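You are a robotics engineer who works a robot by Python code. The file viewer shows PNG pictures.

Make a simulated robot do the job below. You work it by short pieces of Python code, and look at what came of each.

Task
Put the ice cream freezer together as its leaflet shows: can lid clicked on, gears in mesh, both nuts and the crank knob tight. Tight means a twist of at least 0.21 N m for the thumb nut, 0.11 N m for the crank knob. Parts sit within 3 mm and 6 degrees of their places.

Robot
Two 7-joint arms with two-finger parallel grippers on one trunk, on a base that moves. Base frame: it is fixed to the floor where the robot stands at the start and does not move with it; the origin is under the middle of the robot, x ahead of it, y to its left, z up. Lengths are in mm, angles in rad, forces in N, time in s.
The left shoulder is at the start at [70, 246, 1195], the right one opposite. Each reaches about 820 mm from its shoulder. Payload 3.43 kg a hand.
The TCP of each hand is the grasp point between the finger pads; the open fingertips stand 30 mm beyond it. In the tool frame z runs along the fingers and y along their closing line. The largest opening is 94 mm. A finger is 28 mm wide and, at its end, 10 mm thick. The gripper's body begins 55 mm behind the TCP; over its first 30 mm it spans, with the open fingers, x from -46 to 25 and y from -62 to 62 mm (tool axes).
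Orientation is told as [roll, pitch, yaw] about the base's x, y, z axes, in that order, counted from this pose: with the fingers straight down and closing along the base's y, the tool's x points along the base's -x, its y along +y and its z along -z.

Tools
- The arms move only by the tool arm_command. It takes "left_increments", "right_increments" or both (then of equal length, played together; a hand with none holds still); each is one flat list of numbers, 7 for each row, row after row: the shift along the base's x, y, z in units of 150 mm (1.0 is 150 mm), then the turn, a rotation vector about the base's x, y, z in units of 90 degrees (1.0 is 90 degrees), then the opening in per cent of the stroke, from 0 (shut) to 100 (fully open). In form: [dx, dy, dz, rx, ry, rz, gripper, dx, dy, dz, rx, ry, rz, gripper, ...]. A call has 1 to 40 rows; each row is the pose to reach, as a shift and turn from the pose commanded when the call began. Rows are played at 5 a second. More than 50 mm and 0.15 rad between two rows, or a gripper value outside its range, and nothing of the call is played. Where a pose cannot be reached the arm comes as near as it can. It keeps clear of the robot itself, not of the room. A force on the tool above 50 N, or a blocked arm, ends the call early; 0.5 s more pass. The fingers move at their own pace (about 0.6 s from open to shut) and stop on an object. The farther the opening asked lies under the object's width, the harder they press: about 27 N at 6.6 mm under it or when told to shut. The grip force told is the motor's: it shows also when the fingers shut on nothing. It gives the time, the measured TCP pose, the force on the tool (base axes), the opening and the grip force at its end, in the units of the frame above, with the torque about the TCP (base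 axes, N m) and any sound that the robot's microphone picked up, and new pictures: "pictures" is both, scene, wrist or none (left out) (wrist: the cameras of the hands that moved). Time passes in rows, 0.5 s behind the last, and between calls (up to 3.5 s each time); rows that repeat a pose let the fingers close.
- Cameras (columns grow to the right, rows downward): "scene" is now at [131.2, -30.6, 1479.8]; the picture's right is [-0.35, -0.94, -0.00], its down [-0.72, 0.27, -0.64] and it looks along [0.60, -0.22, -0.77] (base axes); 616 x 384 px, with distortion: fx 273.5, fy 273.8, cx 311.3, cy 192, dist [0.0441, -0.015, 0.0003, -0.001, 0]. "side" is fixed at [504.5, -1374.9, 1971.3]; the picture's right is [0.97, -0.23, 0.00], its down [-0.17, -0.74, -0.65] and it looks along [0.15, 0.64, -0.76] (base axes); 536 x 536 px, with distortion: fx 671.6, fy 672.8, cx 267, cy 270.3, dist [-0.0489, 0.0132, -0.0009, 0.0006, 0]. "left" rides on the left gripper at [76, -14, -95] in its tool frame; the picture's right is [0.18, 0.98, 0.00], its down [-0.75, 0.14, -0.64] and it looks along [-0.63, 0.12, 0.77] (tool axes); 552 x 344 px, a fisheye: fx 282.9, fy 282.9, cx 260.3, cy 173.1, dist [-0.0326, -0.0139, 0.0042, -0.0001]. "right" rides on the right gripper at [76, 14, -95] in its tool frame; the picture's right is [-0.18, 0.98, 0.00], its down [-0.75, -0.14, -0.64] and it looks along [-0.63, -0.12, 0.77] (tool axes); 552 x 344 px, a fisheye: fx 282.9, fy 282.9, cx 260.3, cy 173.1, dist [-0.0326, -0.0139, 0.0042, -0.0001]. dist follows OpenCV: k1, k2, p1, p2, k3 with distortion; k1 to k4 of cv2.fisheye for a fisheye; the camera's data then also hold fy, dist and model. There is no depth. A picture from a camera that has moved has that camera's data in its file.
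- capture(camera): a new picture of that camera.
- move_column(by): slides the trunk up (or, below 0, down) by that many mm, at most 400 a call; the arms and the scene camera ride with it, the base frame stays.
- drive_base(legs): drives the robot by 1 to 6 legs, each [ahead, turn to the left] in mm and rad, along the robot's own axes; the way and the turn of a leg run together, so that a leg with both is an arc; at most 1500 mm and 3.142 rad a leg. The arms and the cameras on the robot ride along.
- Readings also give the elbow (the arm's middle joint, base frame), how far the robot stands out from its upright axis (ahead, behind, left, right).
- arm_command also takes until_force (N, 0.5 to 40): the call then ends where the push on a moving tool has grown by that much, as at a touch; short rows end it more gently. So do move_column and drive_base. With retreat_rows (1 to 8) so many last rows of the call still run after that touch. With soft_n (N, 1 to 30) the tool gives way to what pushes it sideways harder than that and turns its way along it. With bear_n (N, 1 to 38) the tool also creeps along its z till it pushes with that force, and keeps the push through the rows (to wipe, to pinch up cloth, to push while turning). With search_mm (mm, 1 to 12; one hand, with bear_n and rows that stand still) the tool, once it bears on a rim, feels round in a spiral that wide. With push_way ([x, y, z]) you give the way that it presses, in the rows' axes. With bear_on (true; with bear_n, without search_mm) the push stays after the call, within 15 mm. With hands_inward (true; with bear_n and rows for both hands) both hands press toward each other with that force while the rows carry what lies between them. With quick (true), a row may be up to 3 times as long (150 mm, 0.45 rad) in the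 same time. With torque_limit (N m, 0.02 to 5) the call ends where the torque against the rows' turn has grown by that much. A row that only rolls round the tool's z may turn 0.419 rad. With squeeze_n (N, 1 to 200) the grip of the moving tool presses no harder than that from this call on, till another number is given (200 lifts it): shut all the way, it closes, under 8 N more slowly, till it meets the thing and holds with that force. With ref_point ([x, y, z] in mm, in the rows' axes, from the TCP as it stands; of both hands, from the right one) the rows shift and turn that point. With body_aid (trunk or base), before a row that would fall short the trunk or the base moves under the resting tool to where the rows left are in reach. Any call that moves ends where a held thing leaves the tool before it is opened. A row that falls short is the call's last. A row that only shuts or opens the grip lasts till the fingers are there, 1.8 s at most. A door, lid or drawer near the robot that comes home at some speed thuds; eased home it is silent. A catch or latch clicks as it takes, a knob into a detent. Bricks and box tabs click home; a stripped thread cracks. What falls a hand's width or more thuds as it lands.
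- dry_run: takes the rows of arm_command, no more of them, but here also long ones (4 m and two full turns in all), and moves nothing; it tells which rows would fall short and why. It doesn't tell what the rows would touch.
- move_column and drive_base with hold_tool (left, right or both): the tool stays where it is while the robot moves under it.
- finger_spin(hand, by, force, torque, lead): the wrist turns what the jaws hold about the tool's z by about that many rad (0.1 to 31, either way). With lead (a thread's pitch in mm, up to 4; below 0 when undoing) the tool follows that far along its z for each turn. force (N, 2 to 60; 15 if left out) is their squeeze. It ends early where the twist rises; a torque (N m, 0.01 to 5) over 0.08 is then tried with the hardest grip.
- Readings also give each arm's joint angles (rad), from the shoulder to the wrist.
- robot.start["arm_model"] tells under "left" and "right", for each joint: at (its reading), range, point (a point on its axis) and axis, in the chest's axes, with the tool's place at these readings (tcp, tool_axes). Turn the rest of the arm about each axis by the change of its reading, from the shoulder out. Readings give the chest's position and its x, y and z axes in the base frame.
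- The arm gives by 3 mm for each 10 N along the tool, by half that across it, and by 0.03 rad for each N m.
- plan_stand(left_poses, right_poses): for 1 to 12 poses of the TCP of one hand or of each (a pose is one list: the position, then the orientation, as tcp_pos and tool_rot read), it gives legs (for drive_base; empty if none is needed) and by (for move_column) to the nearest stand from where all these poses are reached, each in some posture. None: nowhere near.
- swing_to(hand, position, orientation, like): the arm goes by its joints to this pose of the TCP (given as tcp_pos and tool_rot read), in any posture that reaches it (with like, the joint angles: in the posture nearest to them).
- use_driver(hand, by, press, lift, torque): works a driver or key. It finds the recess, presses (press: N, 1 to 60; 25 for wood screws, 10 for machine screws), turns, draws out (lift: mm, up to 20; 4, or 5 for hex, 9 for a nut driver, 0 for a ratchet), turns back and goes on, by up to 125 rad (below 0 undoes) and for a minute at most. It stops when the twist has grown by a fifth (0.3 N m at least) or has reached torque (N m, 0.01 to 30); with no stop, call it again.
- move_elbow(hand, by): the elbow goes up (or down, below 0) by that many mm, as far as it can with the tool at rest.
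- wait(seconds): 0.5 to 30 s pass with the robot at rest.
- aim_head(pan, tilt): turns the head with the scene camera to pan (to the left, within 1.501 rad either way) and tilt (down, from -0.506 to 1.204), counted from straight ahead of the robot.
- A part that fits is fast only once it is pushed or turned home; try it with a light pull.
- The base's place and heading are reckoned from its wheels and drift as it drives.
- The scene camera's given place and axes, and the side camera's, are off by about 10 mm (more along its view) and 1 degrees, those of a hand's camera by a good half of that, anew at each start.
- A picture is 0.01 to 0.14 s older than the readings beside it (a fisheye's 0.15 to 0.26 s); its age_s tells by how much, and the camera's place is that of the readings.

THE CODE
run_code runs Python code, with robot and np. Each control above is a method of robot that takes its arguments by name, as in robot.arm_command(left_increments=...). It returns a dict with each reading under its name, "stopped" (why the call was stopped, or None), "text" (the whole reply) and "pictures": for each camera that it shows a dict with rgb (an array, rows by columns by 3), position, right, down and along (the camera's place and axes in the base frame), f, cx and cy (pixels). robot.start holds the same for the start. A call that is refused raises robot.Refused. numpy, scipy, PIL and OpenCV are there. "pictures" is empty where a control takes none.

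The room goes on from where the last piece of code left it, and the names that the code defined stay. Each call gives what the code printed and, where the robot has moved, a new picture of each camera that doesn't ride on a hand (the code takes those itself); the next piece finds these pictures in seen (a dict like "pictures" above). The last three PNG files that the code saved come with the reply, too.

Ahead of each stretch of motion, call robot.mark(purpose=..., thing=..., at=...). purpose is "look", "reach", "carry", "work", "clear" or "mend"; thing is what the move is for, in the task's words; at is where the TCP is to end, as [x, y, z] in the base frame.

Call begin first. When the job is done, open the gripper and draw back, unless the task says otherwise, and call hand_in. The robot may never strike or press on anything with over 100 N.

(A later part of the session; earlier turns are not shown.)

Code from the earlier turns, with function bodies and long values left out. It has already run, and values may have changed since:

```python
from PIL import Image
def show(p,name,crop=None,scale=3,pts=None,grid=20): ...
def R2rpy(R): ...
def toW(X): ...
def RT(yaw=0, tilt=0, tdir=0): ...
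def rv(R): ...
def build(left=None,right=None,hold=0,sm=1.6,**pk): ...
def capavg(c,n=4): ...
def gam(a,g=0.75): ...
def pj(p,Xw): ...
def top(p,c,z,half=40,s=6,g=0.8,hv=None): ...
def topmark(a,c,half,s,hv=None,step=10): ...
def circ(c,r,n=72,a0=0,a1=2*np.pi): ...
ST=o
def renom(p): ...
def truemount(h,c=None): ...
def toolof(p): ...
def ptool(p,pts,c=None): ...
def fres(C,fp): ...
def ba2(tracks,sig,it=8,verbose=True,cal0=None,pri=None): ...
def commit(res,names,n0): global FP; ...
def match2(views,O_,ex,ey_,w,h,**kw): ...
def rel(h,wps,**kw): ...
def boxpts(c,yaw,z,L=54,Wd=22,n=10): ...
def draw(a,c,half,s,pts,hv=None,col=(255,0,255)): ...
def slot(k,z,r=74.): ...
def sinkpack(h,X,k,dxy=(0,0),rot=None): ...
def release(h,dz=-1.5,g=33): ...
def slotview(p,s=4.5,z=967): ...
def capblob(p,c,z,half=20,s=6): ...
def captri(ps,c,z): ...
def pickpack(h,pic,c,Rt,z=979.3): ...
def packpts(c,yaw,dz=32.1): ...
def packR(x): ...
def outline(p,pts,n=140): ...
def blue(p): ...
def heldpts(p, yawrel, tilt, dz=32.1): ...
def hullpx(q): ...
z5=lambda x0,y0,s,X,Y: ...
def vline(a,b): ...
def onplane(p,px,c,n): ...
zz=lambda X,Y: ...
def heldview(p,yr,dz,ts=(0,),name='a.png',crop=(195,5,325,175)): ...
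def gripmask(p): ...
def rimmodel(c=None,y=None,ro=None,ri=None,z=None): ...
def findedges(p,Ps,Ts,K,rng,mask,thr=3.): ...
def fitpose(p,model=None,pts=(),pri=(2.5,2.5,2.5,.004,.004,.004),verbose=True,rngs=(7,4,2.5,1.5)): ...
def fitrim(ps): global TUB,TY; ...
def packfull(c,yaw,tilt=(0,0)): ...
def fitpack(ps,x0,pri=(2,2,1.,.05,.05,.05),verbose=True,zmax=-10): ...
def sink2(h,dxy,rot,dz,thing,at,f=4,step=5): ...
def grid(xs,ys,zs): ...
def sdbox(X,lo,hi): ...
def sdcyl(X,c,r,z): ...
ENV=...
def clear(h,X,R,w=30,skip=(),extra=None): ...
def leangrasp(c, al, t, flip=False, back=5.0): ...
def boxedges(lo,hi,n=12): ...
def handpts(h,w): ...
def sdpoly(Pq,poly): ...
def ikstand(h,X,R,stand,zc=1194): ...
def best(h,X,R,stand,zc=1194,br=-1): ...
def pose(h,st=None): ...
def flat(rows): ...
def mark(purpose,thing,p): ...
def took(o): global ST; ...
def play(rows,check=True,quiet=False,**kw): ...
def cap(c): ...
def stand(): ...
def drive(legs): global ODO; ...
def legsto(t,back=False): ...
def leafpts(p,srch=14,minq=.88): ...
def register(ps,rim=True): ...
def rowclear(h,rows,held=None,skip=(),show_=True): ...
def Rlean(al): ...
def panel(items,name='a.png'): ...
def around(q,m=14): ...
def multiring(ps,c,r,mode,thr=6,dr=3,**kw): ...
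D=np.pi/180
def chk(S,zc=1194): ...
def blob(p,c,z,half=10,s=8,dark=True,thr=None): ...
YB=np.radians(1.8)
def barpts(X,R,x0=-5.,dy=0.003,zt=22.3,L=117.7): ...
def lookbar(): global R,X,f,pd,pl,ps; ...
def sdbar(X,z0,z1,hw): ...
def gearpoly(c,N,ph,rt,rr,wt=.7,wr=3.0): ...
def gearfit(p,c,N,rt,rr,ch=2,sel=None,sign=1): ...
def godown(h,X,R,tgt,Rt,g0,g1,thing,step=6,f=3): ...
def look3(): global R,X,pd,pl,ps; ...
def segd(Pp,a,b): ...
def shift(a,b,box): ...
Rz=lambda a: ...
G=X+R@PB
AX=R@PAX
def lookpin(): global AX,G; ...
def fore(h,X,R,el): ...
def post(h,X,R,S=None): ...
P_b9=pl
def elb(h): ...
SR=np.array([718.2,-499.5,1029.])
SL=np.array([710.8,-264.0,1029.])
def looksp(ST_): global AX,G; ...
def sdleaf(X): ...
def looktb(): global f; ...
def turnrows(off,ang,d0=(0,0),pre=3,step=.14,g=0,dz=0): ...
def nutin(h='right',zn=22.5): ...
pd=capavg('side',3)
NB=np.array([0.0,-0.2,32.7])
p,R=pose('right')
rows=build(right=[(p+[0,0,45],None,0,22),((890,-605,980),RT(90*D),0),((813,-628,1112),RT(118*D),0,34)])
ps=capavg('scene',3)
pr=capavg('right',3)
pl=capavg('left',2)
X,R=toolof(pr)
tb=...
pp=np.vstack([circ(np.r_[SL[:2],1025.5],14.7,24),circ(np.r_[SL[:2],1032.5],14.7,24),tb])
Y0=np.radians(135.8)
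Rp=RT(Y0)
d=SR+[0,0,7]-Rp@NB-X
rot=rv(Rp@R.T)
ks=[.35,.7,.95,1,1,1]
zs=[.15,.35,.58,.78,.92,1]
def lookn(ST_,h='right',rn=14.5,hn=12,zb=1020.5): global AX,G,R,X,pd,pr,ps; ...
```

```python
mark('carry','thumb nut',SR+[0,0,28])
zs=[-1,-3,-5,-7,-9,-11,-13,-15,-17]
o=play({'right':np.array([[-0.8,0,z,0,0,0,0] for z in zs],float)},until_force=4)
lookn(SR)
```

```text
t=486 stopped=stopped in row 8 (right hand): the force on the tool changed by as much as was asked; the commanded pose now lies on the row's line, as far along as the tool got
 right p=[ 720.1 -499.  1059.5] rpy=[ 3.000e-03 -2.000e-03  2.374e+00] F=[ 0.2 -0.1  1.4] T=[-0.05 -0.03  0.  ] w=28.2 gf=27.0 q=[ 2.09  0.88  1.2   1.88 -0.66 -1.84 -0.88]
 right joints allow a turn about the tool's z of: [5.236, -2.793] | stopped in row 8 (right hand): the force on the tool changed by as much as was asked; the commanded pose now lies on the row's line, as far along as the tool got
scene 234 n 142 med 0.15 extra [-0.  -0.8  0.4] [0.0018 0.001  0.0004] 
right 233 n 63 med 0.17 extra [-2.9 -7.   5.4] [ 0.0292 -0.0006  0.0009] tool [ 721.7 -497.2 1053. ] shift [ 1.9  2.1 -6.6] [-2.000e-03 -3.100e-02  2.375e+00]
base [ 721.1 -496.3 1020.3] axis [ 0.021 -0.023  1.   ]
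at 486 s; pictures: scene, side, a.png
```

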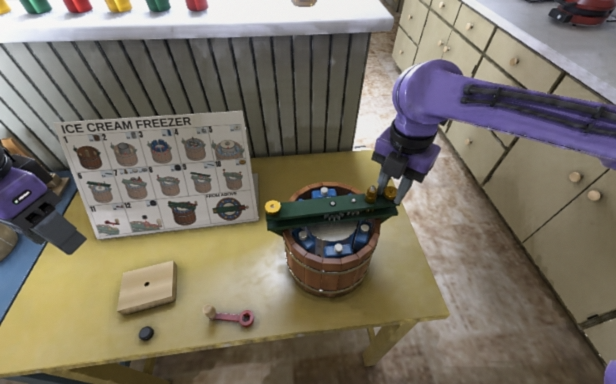

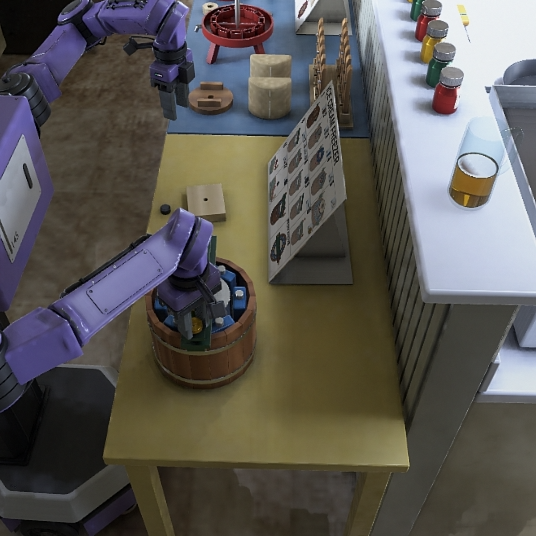

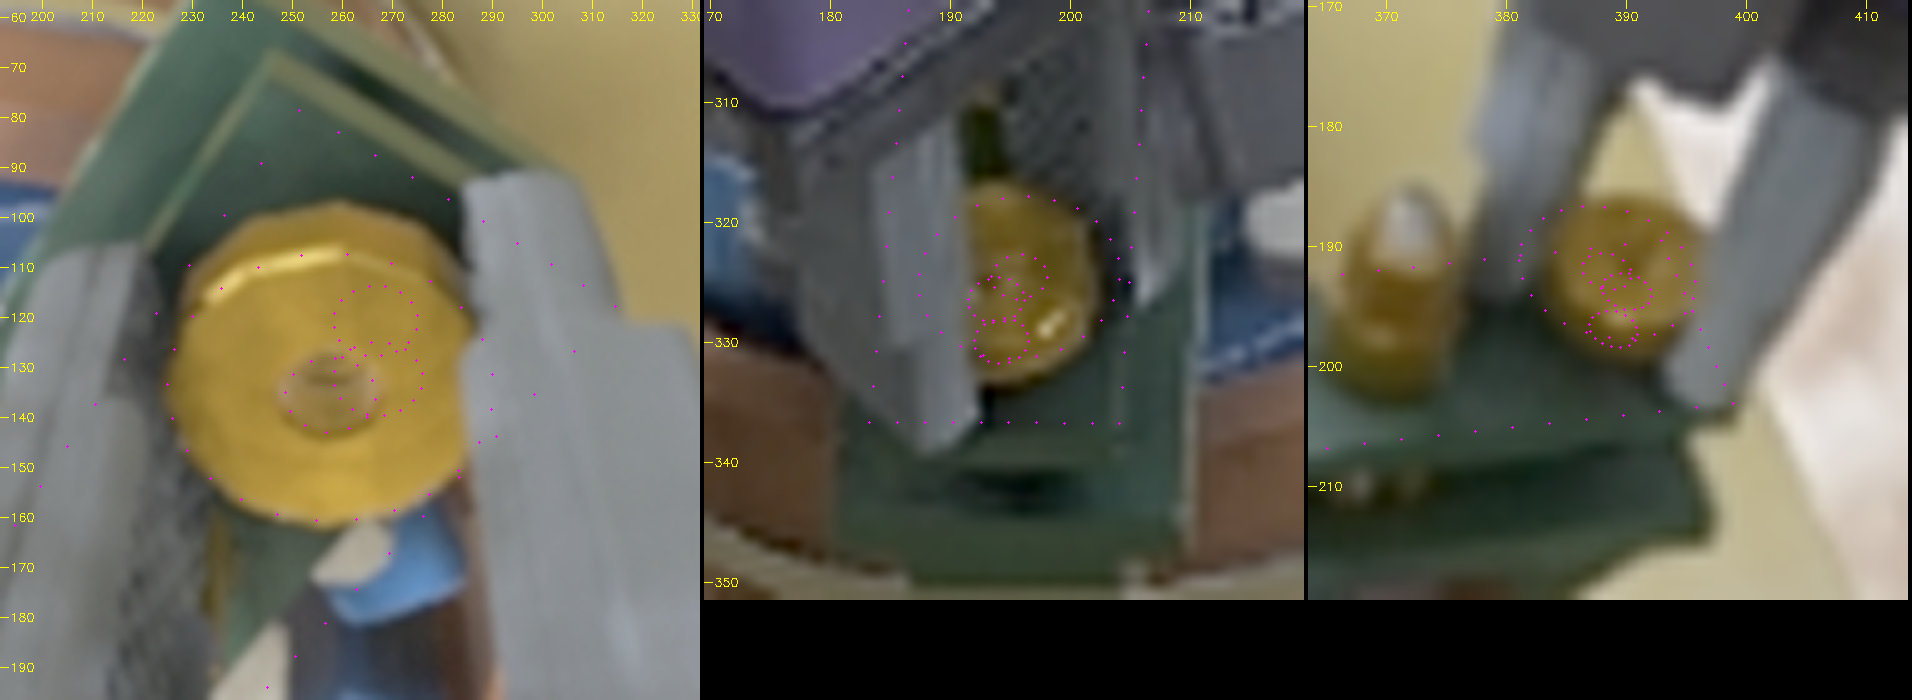

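```python
mark('work','thumb nut',SR+[0,0,23])
a=np.r_[0,np.linspace(0,-np.pi/2,9)[1:],-np.pi/2]
r=np.c_[np.zeros((len(a),5)),a,np.zeros(len(a))]
o=play({'right':r},bear_n=4,torque_limit=0.2)
def look_r(zn=20.3):
    q=capavg('right',3); s_=capavg('scene',2); d_=capavg('side',2); X,R=toolof(q); G=X+R@[0,0,zn]
    panel([(q,(180,70,340,200),5,pj(q,np.vstack([circ(G,14.5,36),circ(G,4,12)]))),(s_,(360,165,415,215),12,None),(d_,(172,300,215,350),12,None)],'a.png'); return q
q=look_r()
```

```text
t=488 stopped=None
 right p=[ 720.2 -499.1 1059.2] rpy=[ 0.    -0.002  0.807] F=[ 0.6 -3.2  2.8] T=[-0.02  0.01  0.09] w=28.2 gf=27.0 q=[ 2.42  0.74  0.81  1.88 -0.56 -1.56  0.46]
 right joints allow a turn about the tool's z of: [3.665, -4.363]
at 488 s; pictures: scene, side, a.png
```

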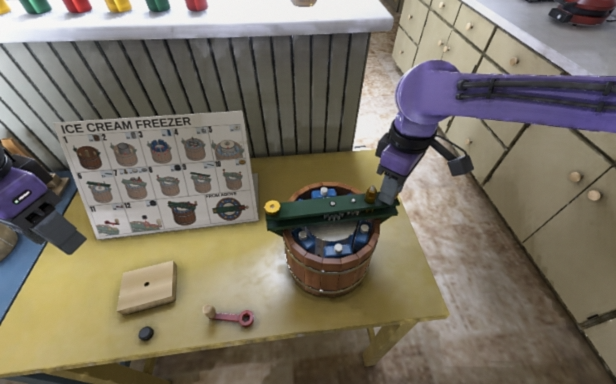

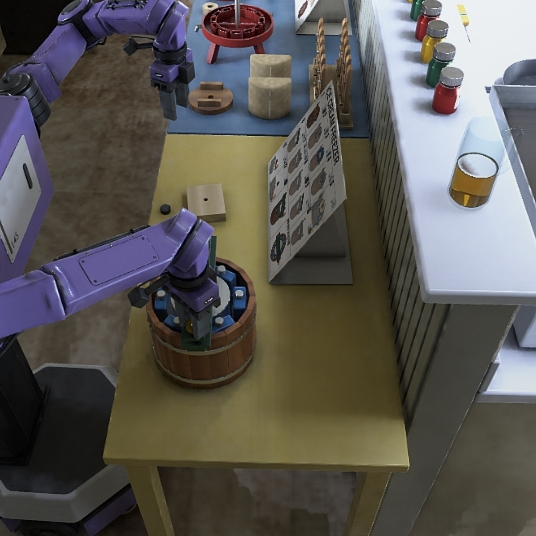

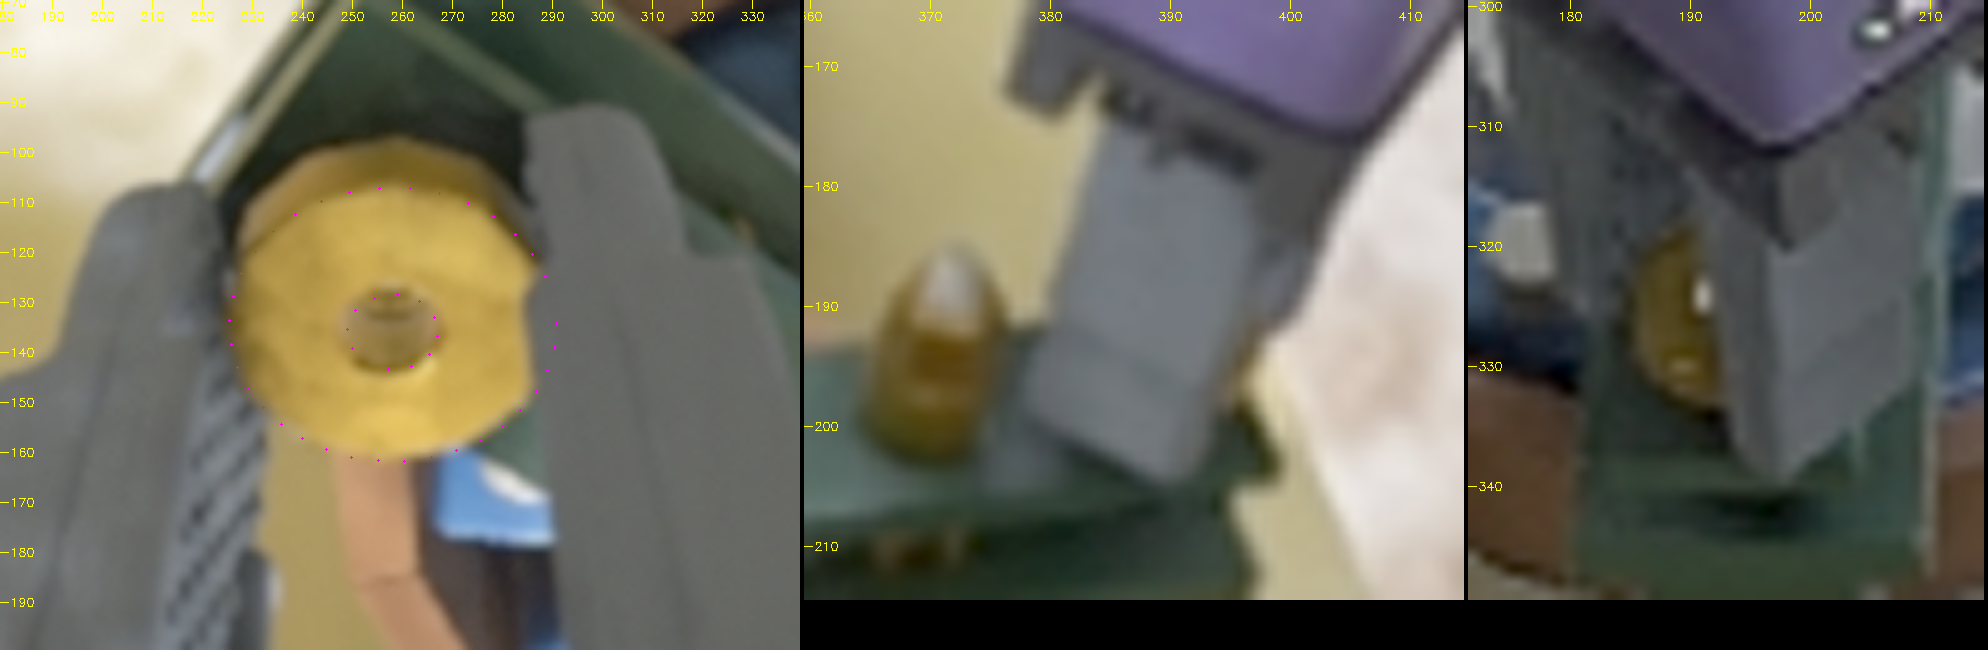

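```python
def strokes(n,dxy=(0,0),z0=0.,nf=5,gc=0,go=38,feed=.3125,ang=np.pi/2):
    # from the forward end, holding: open, back, close, forward
    r=[];z=z0
    for k in range(n):
        r+=[[*dxy,z,0,0,0,go]]
        r+=[[*dxy,z,0,0,ang*s,go] for s in (.25,.5,.75,1,1)]
        r+=[[*dxy,z,0,0,ang,gc]]
        r+=[[*dxy,z-feed*s,0,0,ang*(1-s),gc] for s in list(np.arange(1,nf+1)/nf)+[1]]
        z-=feed
    return np.array(r,float)
mark('work','thumb nut',SR+[0,0,23])
o=play({'right':strokes(1,(0,-.3),0.6,nf=7,feed=.8)},torque_limit=0.2)
o=play({'right':strokes(1,(0,0),0.3,nf=7,feed=.6)},torque_limit=0.2)
q=look_r()
```

```text
t=493 stopped=None
 right p=[ 719.8 -498.2 1058. ] rpy=[0.005 0.001 0.802] F=[ 1.  -0.6  1.1] T=[-0.02 -0.01  0.07] w=28.2 gf=27.4 q=[ 2.42  0.74  0.8   1.88 -0.56 -1.56  0.46]
 right joints allow a turn about the tool's z of: [3.665, -4.363]
t=497 stopped=None
 right p=[ 720.2 -498.3 1057.9] rpy=[ 0.005 -0.002  0.803] F=[ 2.3 -0.2  0.6] T=[-0.   -0.02  0.04] w=28.2 gf=27.0 q=[ 2.41  0.74  0.81  1.88 -0.57 -1.56  0.46]
 right joints allow a turn about the tool's z of: [3.665, -4.363]
at 497 s; pictures: scene, side, a.png
```

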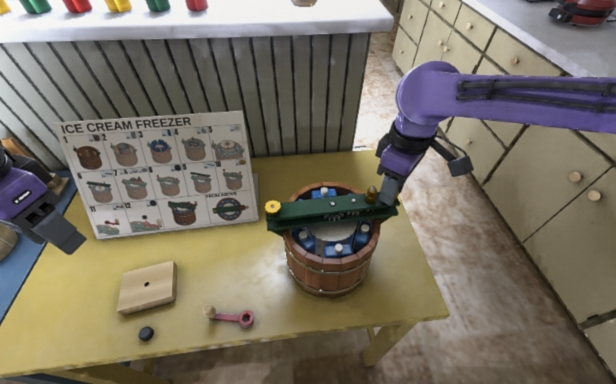

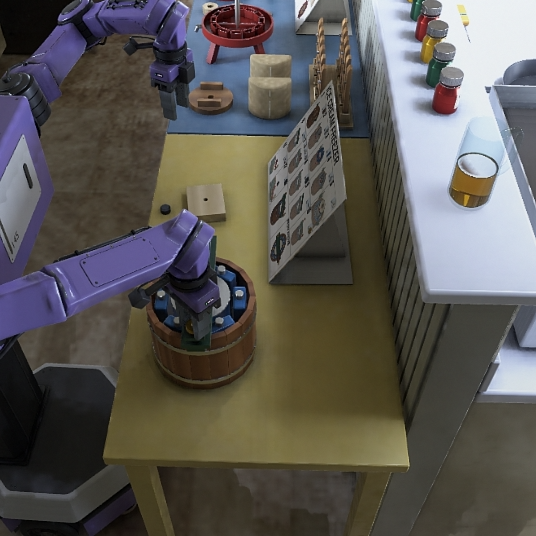

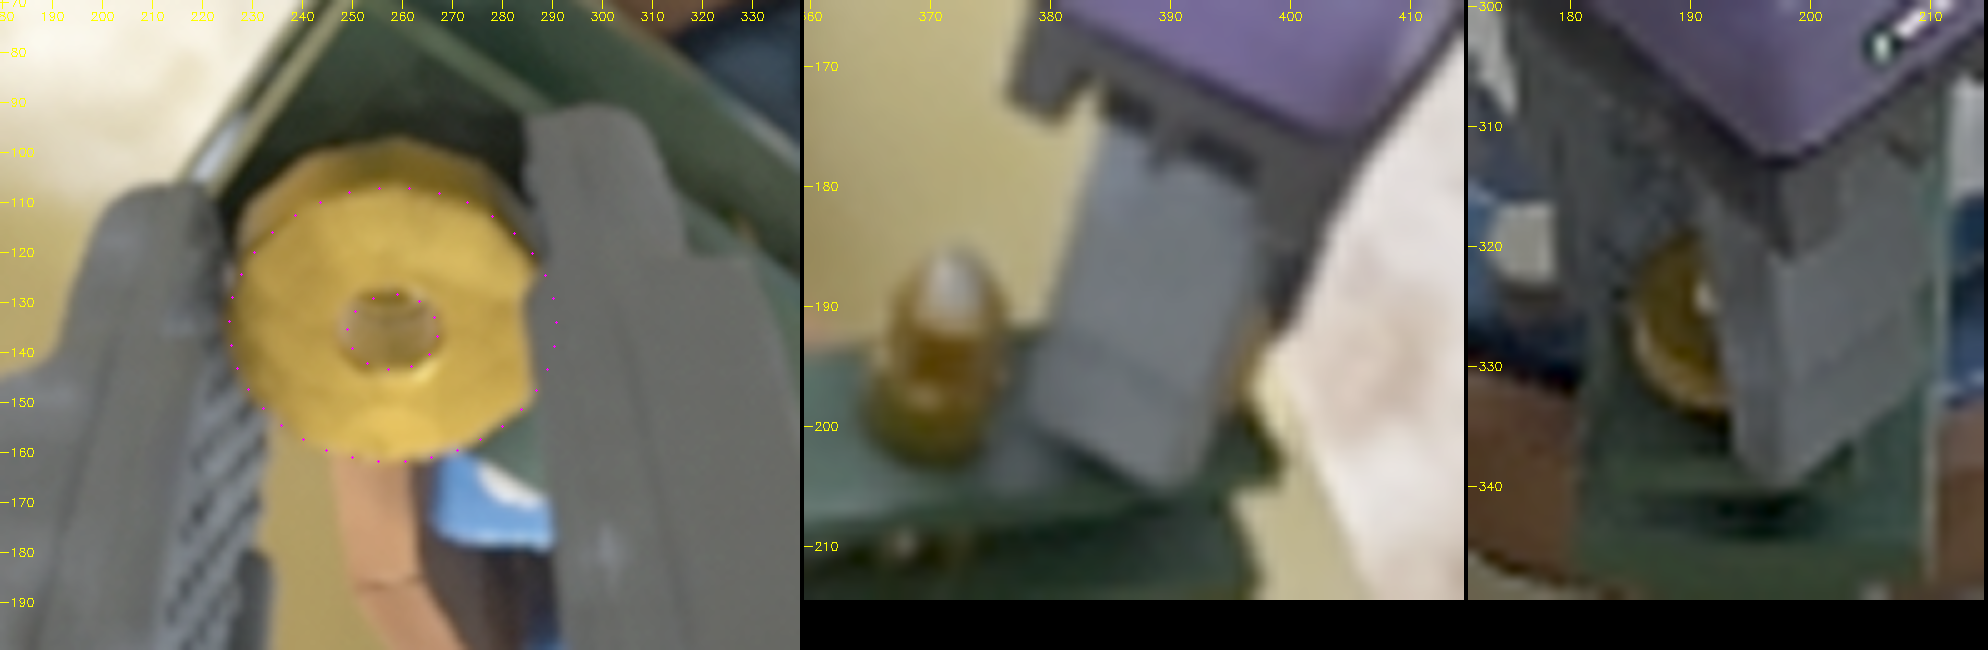

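```python
mark('work','thumb nut',SR+[0,0,23]); NST=3
for k in range(5):
    o=play({'right':strokes(2,(0.15,0) if k==0 else (0,0),0,nf=6)},check=False,torque_limit=0.17); NST+=2
    if o['stopped']: break
print(NST); q=look_r()
```

```text
t=504 stopped=None
 right p=[ 720.  -499.4 1056.7] rpy=[ 0.006 -0.001  0.796] F=[ 1.1 -3.  -0.4] T=[-0.06  0.    0.04] w=28.2 gf=27.4 q=[ 2.41  0.74  0.82  1.88 -0.57 -1.56  0.47]
 right joints allow a turn about the tool's z of: [3.665, -4.363]
t=512 stopped=None
 right p=[ 720.4 -498.4 1054.9] rpy=[0.001 0.    0.795] F=[ 2.1 -0.2  1.2] T=[-0.07 -0.02  0.01] w=28.2 gf=26.8 q=[ 2.4   0.74  0.82  1.88 -0.58 -1.56  0.48]
 right joints allow a turn about the tool's z of: [3.665, -4.363]
t=519 stopped=None
 right p=[ 720.3 -498.7 1054.8] rpy=[ 0.004 -0.005  0.797] F=[ 5.5 -1.2  3. ] T=[0.   0.   0.02] w=28.2 gf=27.3 q=[ 2.4   0.75  0.83  1.88 -0.58 -1.56  0.48]
 right joints allow a turn about the tool's z of: [3.665, -4.363]
t=528 stopped=None
 right p=[ 721.9 -499.3 1055.6] rpy=[ 0.006 -0.004  0.803] F=[ 4.6  2.1 -0.1] T=[ 0.01 -0.03  0.05] w=28.2 gf=26.7 q=[ 2.39  0.76  0.83  1.88 -0.59 -1.57  0.48]
 right joints allow a turn about the tool's z of: [3.665, -4.363]
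t=536 stopped=None
 right p=[ 722.2 -499.5 1055.5] rpy=[ 0.007 -0.004  0.802] F=[4.9 0.1 1.6] T=[0.06 0.01 0.  ] w=28.2 gf=26.3 q=[ 2.38  0.76  0.84  1.88 -0.59 -1.57  0.48]
 right joints allow a turn about the tool's z of: [3.665, -4.363]
13
at 536 s; pictures: scene, side, a.png
```

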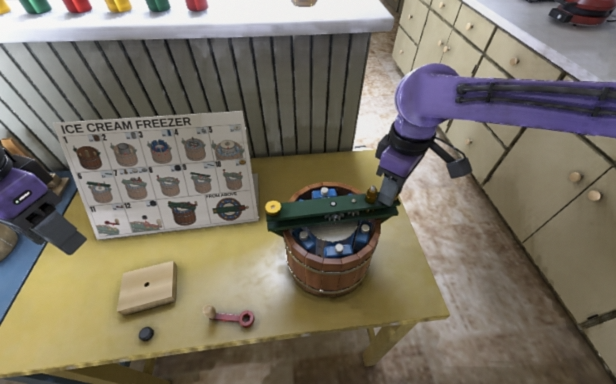

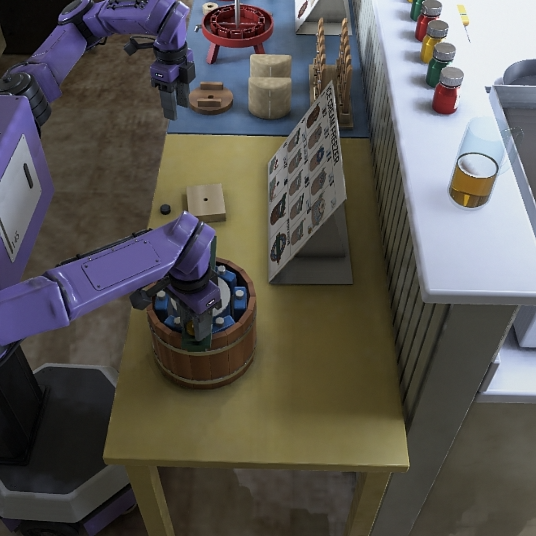

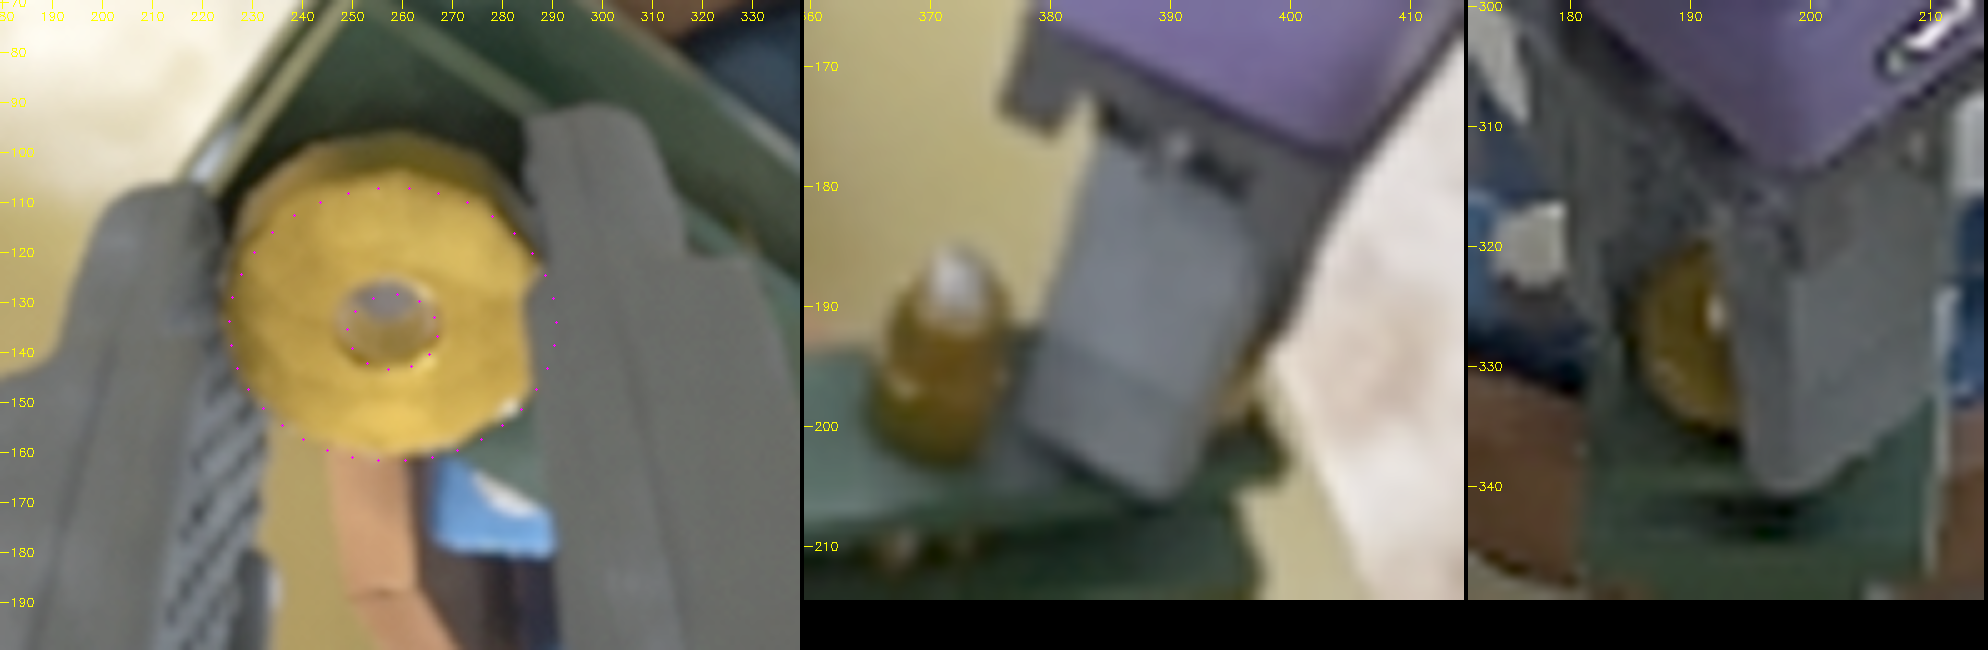

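```python
pd2=capavg('side',4); ps2=capavg('scene',4)
for nm,box in (('tub front',(165,355,250,392)),('tub right',(232,280,262,350)),('bar end',(183,338,215,356)),('crank',(145,230,175,280))): print(nm,shift(pd,pd2,box))
for nm,box in (('nutL',(260,195,290,235)),('tub low',(290,255,375,300)),('leaflet',(100,140,240,230)),('pinion',(360,180,377,206))): print(nm,shift(ps,ps2,box))
```

```text
tub front (array([0.24, 0.2 ], dtype=float32), 0.974)
tub right (array([ 0.25, -0.03], dtype=float32), 0.979)
bar end (array([0.03, 0.38], dtype=float32), 0.941)
crank (array([ 0.69, -7.23], dtype=float32), 0.823)
nutL (array([0.32, 0.39], dtype=float32), 0.986)
tub low (array([0.29, 0.16], dtype=float32), 0.961)
leaflet (array([-0.04,  0.22], dtype=float32), 0.995)
pinion (array([ 0.42, -0.2 ], dtype=float32), 0.958)
at 536 s; pictures: none, as the robot has not moved
```

```python
mark('work','thumb nut',SR+[0,0,22])
for k in range(8):
    F=toW(ST['right_ft_force']); dxy=(0.8,-0.1) if k==0 else (0,0)
    o=play({'right':strokes(1,dxy,0,nf=12)},check=False,torque_limit=0.13); NST+=1
    if o['stopped'] or toW(o['right_ft_torque'])[2]>0.15: break
print(NST); q=look_r()
```

```text
t=542 stopped=None
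 right p=[ 722.2 -499.5 1055.3] rpy=[0.008 0.    0.801] F=[ 2.  -1.7  3.6] T=[0.01 0.04 0.07] w=28.2 gf=27.4 q=[ 2.39  0.75  0.83  1.87 -0.58 -1.56  0.48]
 right joints allow a turn about the tool's z of: [3.665, -4.363]
t=548 stopped=None
 right p=[ 722.  -499.4 1053.9] rpy=[0.006 0.    0.802] F=[ 3.9 -1.   0.6] T=[ 0.09 -0.01  0.05] w=28.2 gf=26.7 q=[ 2.38  0.75  0.83  1.87 -0.58 -1.57  0.48]
 right joints allow a turn about the tool's z of: [3.665, -4.363]
t=553 stopped=None
 right p=[ 721.8 -499.2 1053.3] rpy=[0.005 0.001 0.805] F=[ 4.4 -1.1  0.4] T=[0.01 0.01 0.07] w=28.2 gf=26.7 q=[ 2.38  0.75  0.83  1.88 -0.59 -1.57  0.48]
 right joints allow a turn about the tool's z of: [3.665, -4.363]
t=557 stopped=stopped in row 11 (right hand): the torque grew by the amount asked; the commanded pose is now the measured one
 right p=[ 720.7 -498.7 1052.8] rpy=[ 0.005 -0.005  2.086] F=[-0.7  0.6  0.9] T=[ 0.03  0.04 -0.23] w=28.2 gf=26.7 q=[ 2.19  0.84  1.08  1.88 -0.65 -1.75 -0.66]
 right joints allow a turn about the tool's z of: [4.887, -3.142] | stopped in row 11 (right hand): the torque grew by the amount asked; the commanded pose is now the measured one
17
at 557 s; pictures: scene, side, a.png
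```

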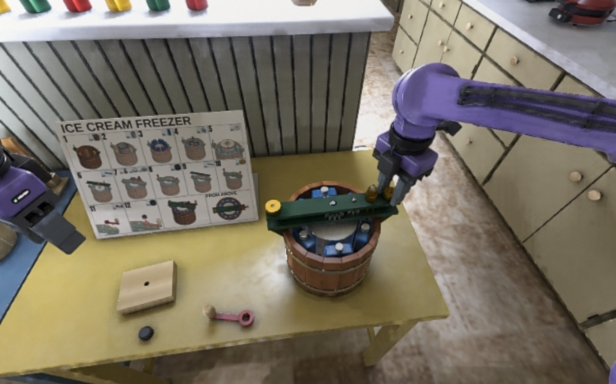

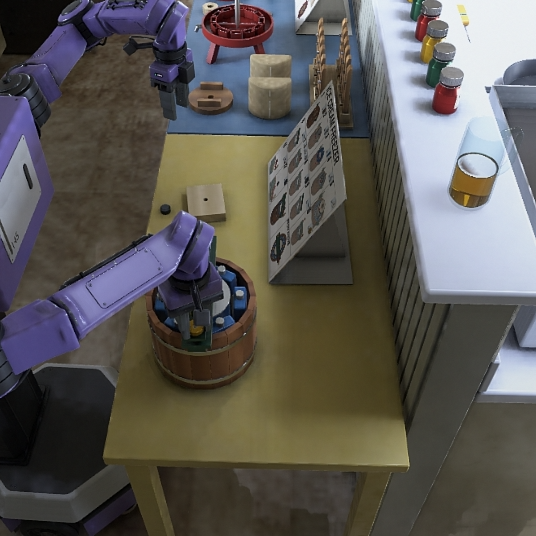

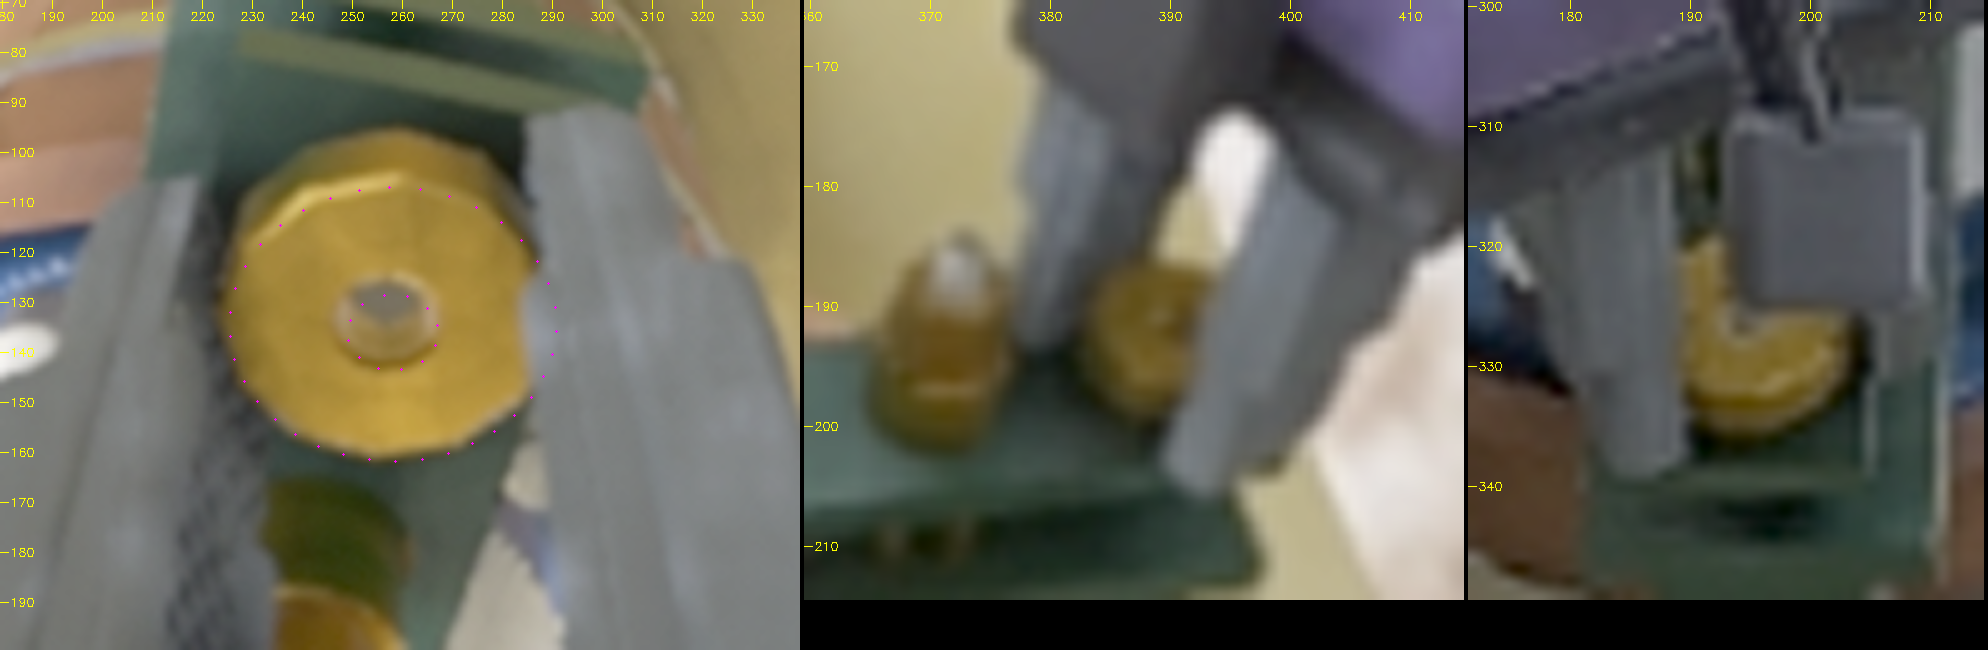

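```python
mark('work','thumb nut',SR+[0,0,22])
def tz(o,h): return toW(o[h+'_ft_torque'])[2]
for k in range(14):
    o=play({'right':np.array([[0,0,0,0,0,-.02,0],[0,0,0,0,0,-.04,0]])},check=False,quiet=True)
    T=tz(o,'right'); print(k,round(R2rpy(pose('right')[1])[2],3),round(T,3),toW(o['right_ft_force']).round(1),[l for l in o['text'].split('\n') if 'heard' in l])
    if T>0.29: break
```

```text
0 2.064 0.25 [0.2 0.1 0.4] []
1 2.025 0.31 [-0.  -0.3  0.4] []
at 558 s; pictures: scene, side
```

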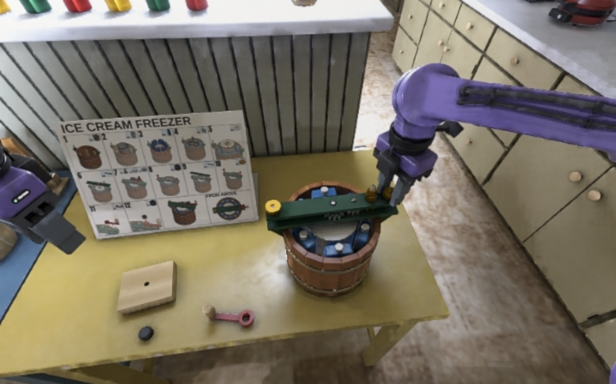

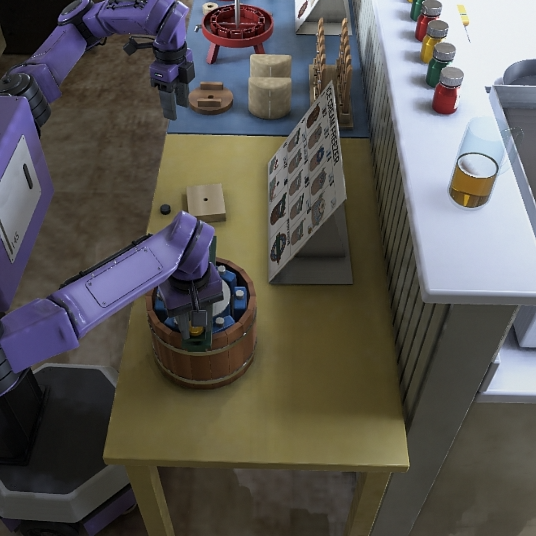

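```python
Ts=[]
for i in range(8):
    c_=robot.capture(camera='right'); Ts.append(c_.get('right_ft_torque'))
print(Ts)
```

```text
[None, None, None, None, None, None, None, None]
at 558 s; pictures: none, as the robot has not moved
```

```python
for i in range(2):
    o=took(robot.wait(seconds=0.5)); print(o['right_ft_torque'],[l for l in o['text'].split('\n') if 'mean' in l])
```

```text
[0.04, 0.08, 0.23] ['left_mean force: [0.07, -0.04, 0.35]', 'right_mean force: [0.1, -0.61, 0.19]']
[-0.01, -0.12, 0.2] ['left_mean force: [0.07, -0.5, -0.11]', 'right_mean force: [0.14, -0.08, 0.23]']
at 559 s; pictures: scene, side
```

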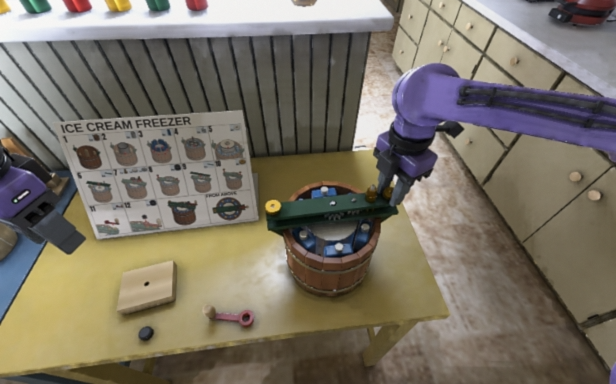

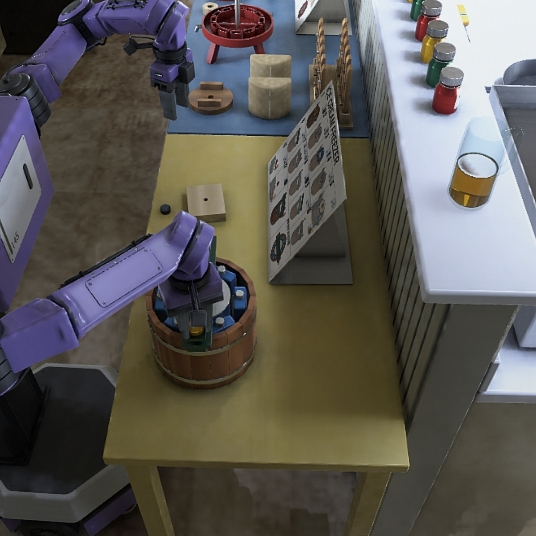

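```python
mark('work','thumb nut',SR+[0,0,22])
for k in range(4):
    o=play({'right':np.array([[0,0,0,0,0,-.025,0],[0,0,0,0,0,-.05,0]])},check=False,quiet=True)
    T=tz(o,'right'); print(k,round(R2rpy(pose('right')[1])[2],3),round(T,3),toW(o['right_ft_force']).round(1),[l for l in o['text'].split('\n') if 'heard' in l])
    if T>0.33: break
q=look_r()
```

```text
0 1.975 0.33 [-0.1 -0.   1. ] []
1 1.927 0.37 [ 0.4 -0.9  0.9] []
at 561 s; pictures: scene, side, a.png
```

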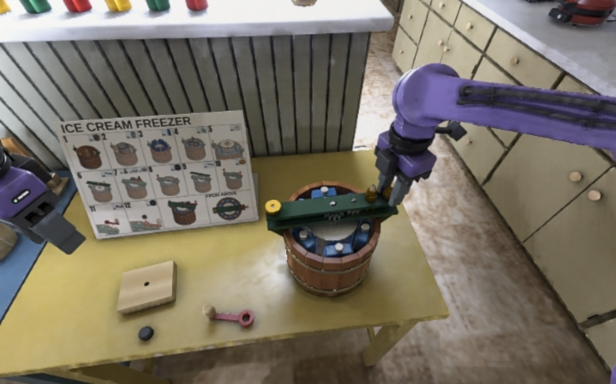

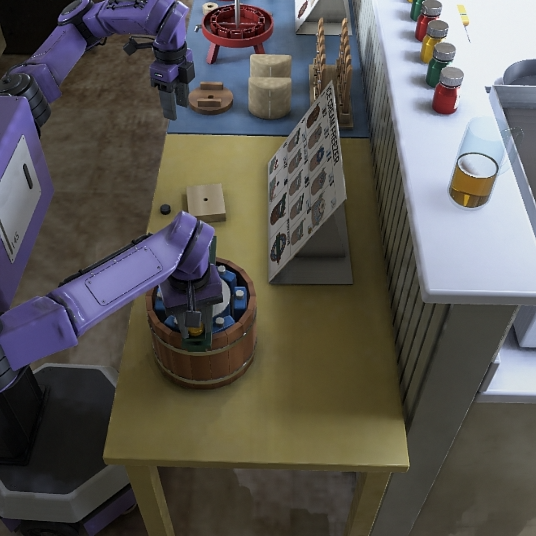

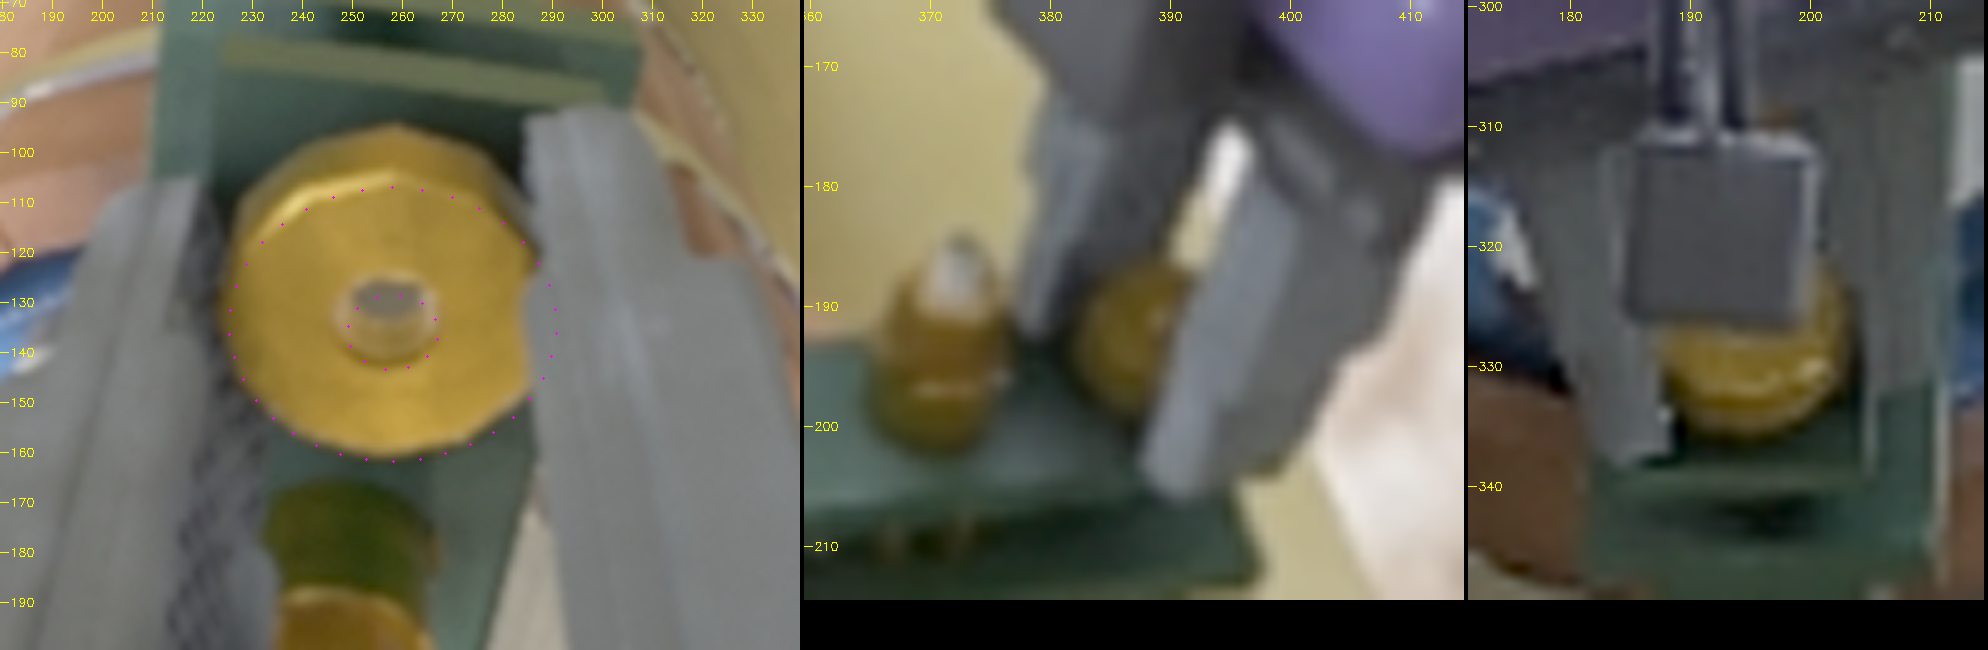

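```python
mark('clear','thumb nut',(720,-490,1112))
r=np.array([[0,0,0,0,0,0,40],[0,0,0,0,0,0,42],[0,0,10,0,0,0,42],[0,0,32,0,0,-.05,44],[0,2,52,0,0,-.18,46],[0,10,62,0,0,-.3,48]],float)
o=play({'right':r})
pr=capavg('right',4); ps=capavg('scene',4); pd=capavg('side',4)
fitpose(ps,pts=leafpts(ps),pri=(.7,.7,.7,.001,.001,.001)); fitpose(pr,pri=(1.5,1.5,1.5,.002,.002,.002)); P_hex=(ps,pr,pd)
ims=[]
for q in (pr,pd,P_b9):
    c=(718,-458.4); a=top(q,c,1050,18,14); topmark(a,c,18,14,step=5); ims.append(a)
Image.fromarray(np.hstack(ims)).save('a.png')
show(dict(rgb=gam(pr['rgb'])),'b.png',(100,0,420,260),3,pts=pj(pr,np.vstack([rimmodel()[0],tb])))
```

```text
t=563 stopped=None
 right p=[ 720.7 -487.7 1115.8] rpy=[ 0.006 -0.004  1.612] F=[ 0.4  0.6 -0.2] T=[ 0.02 -0.03  0.01] w=45.1 gf=0.0 q=[ 2.38  0.75  1.    1.8  -0.45 -1.8  -0.21]
 right joints allow a turn about the tool's z of: [4.363, -3.665]
scene 254 n 142 med 0.13 extra [-0.8  0.1  0.5] [ 0.0011  0.0003 -0.0003] 
right 253 n 41 med 0.16 extra [ 1.5  0.7 -0.6] [ 0.0005  0.     -0.0155] tool [ 719.  -487.5 1116.7] shift [-1.5  0.4  1. ] [ 0.015 -0.007  1.6  ]
at 563 s; pictures: scene, side, a.png, b.png
```

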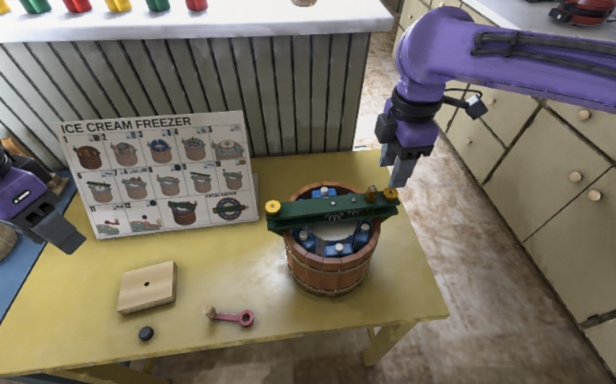

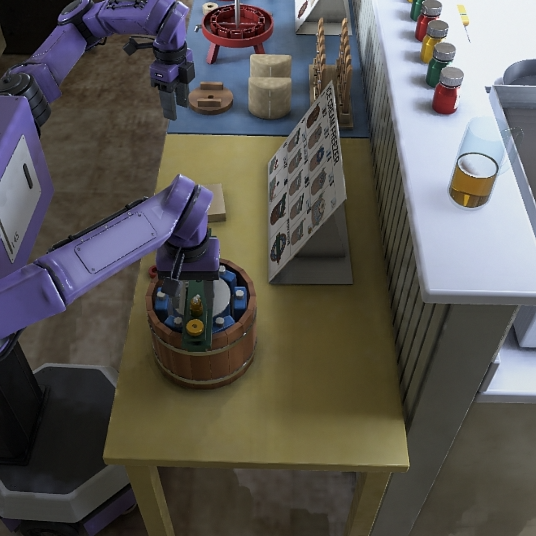

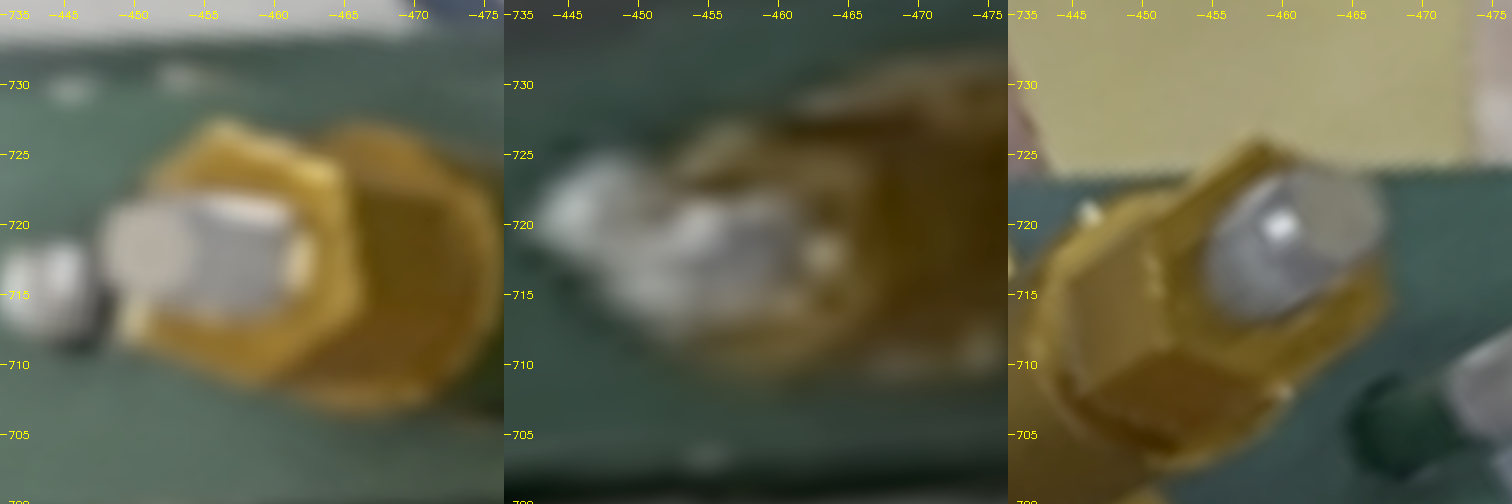

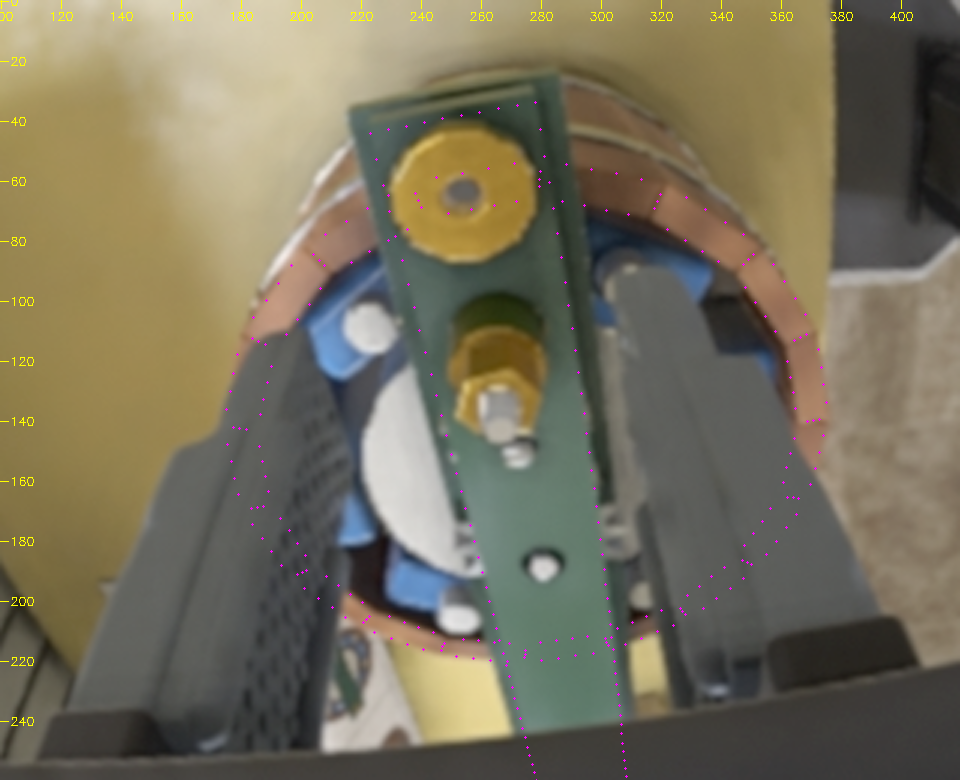

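```python
ENV['nutR']=lambda X:sdcyl(X,SR,15,1033)
ENV['handle']=lambda X:sdcyl(X,(598,-108),12,860)
Rg=RT(78*D)
rows=build(right=[((660,-400,1115),None,50,36),((595,-270,1060),Rg,50),((583,-186,960),Rg,50),((583,-182,885),Rg,50,26)])
rowclear('right',rows)
mark('reach','crank',(582,-182,832))
o=play(rows)
pr=capavg('right',4); X,R=toolof(pr); print(X,R2rpy(R),fore('right',X,R,elb('right'))); P_cr=pr
ims=[]
c=(590,-150); a=top(pr,c,812,35,8,hv=65); topmark(a,c,35,8,hv=65); Image.fromarray(a).save('b.png')
show(dict(rgb=gam(pr['rgb'])),'a.png',None,2)
```

```text
clear [30, 25, 30, 53, 54, 50, 54, 48, 47, 63, 66, 66, 60, 54, 54] worst (25.3, 'finger', 'pins') row 2
t=566 stopped=None
 right p=[ 582.1 -182.1  885.6] rpy=[1.000e-03 0.000e+00 1.367e+00] F=[ 0.1  0.7 -0.4] T=[ 0.03 -0.01  0.01] w=47.3 gf=0.1 q=[ 2.1  -0.26  0.96  1.72 -0.75 -0.98  0.47]
 right joints allow a turn about the tool's z of: [0.349, -3.84]
[ 582.35042574 -182.13682857  885.27990659] [5.76173047e-04 2.49431098e-04 1.36700074e+00] (153, 'studs')
at 566 s; pictures: scene, side, b.png, a.png
```

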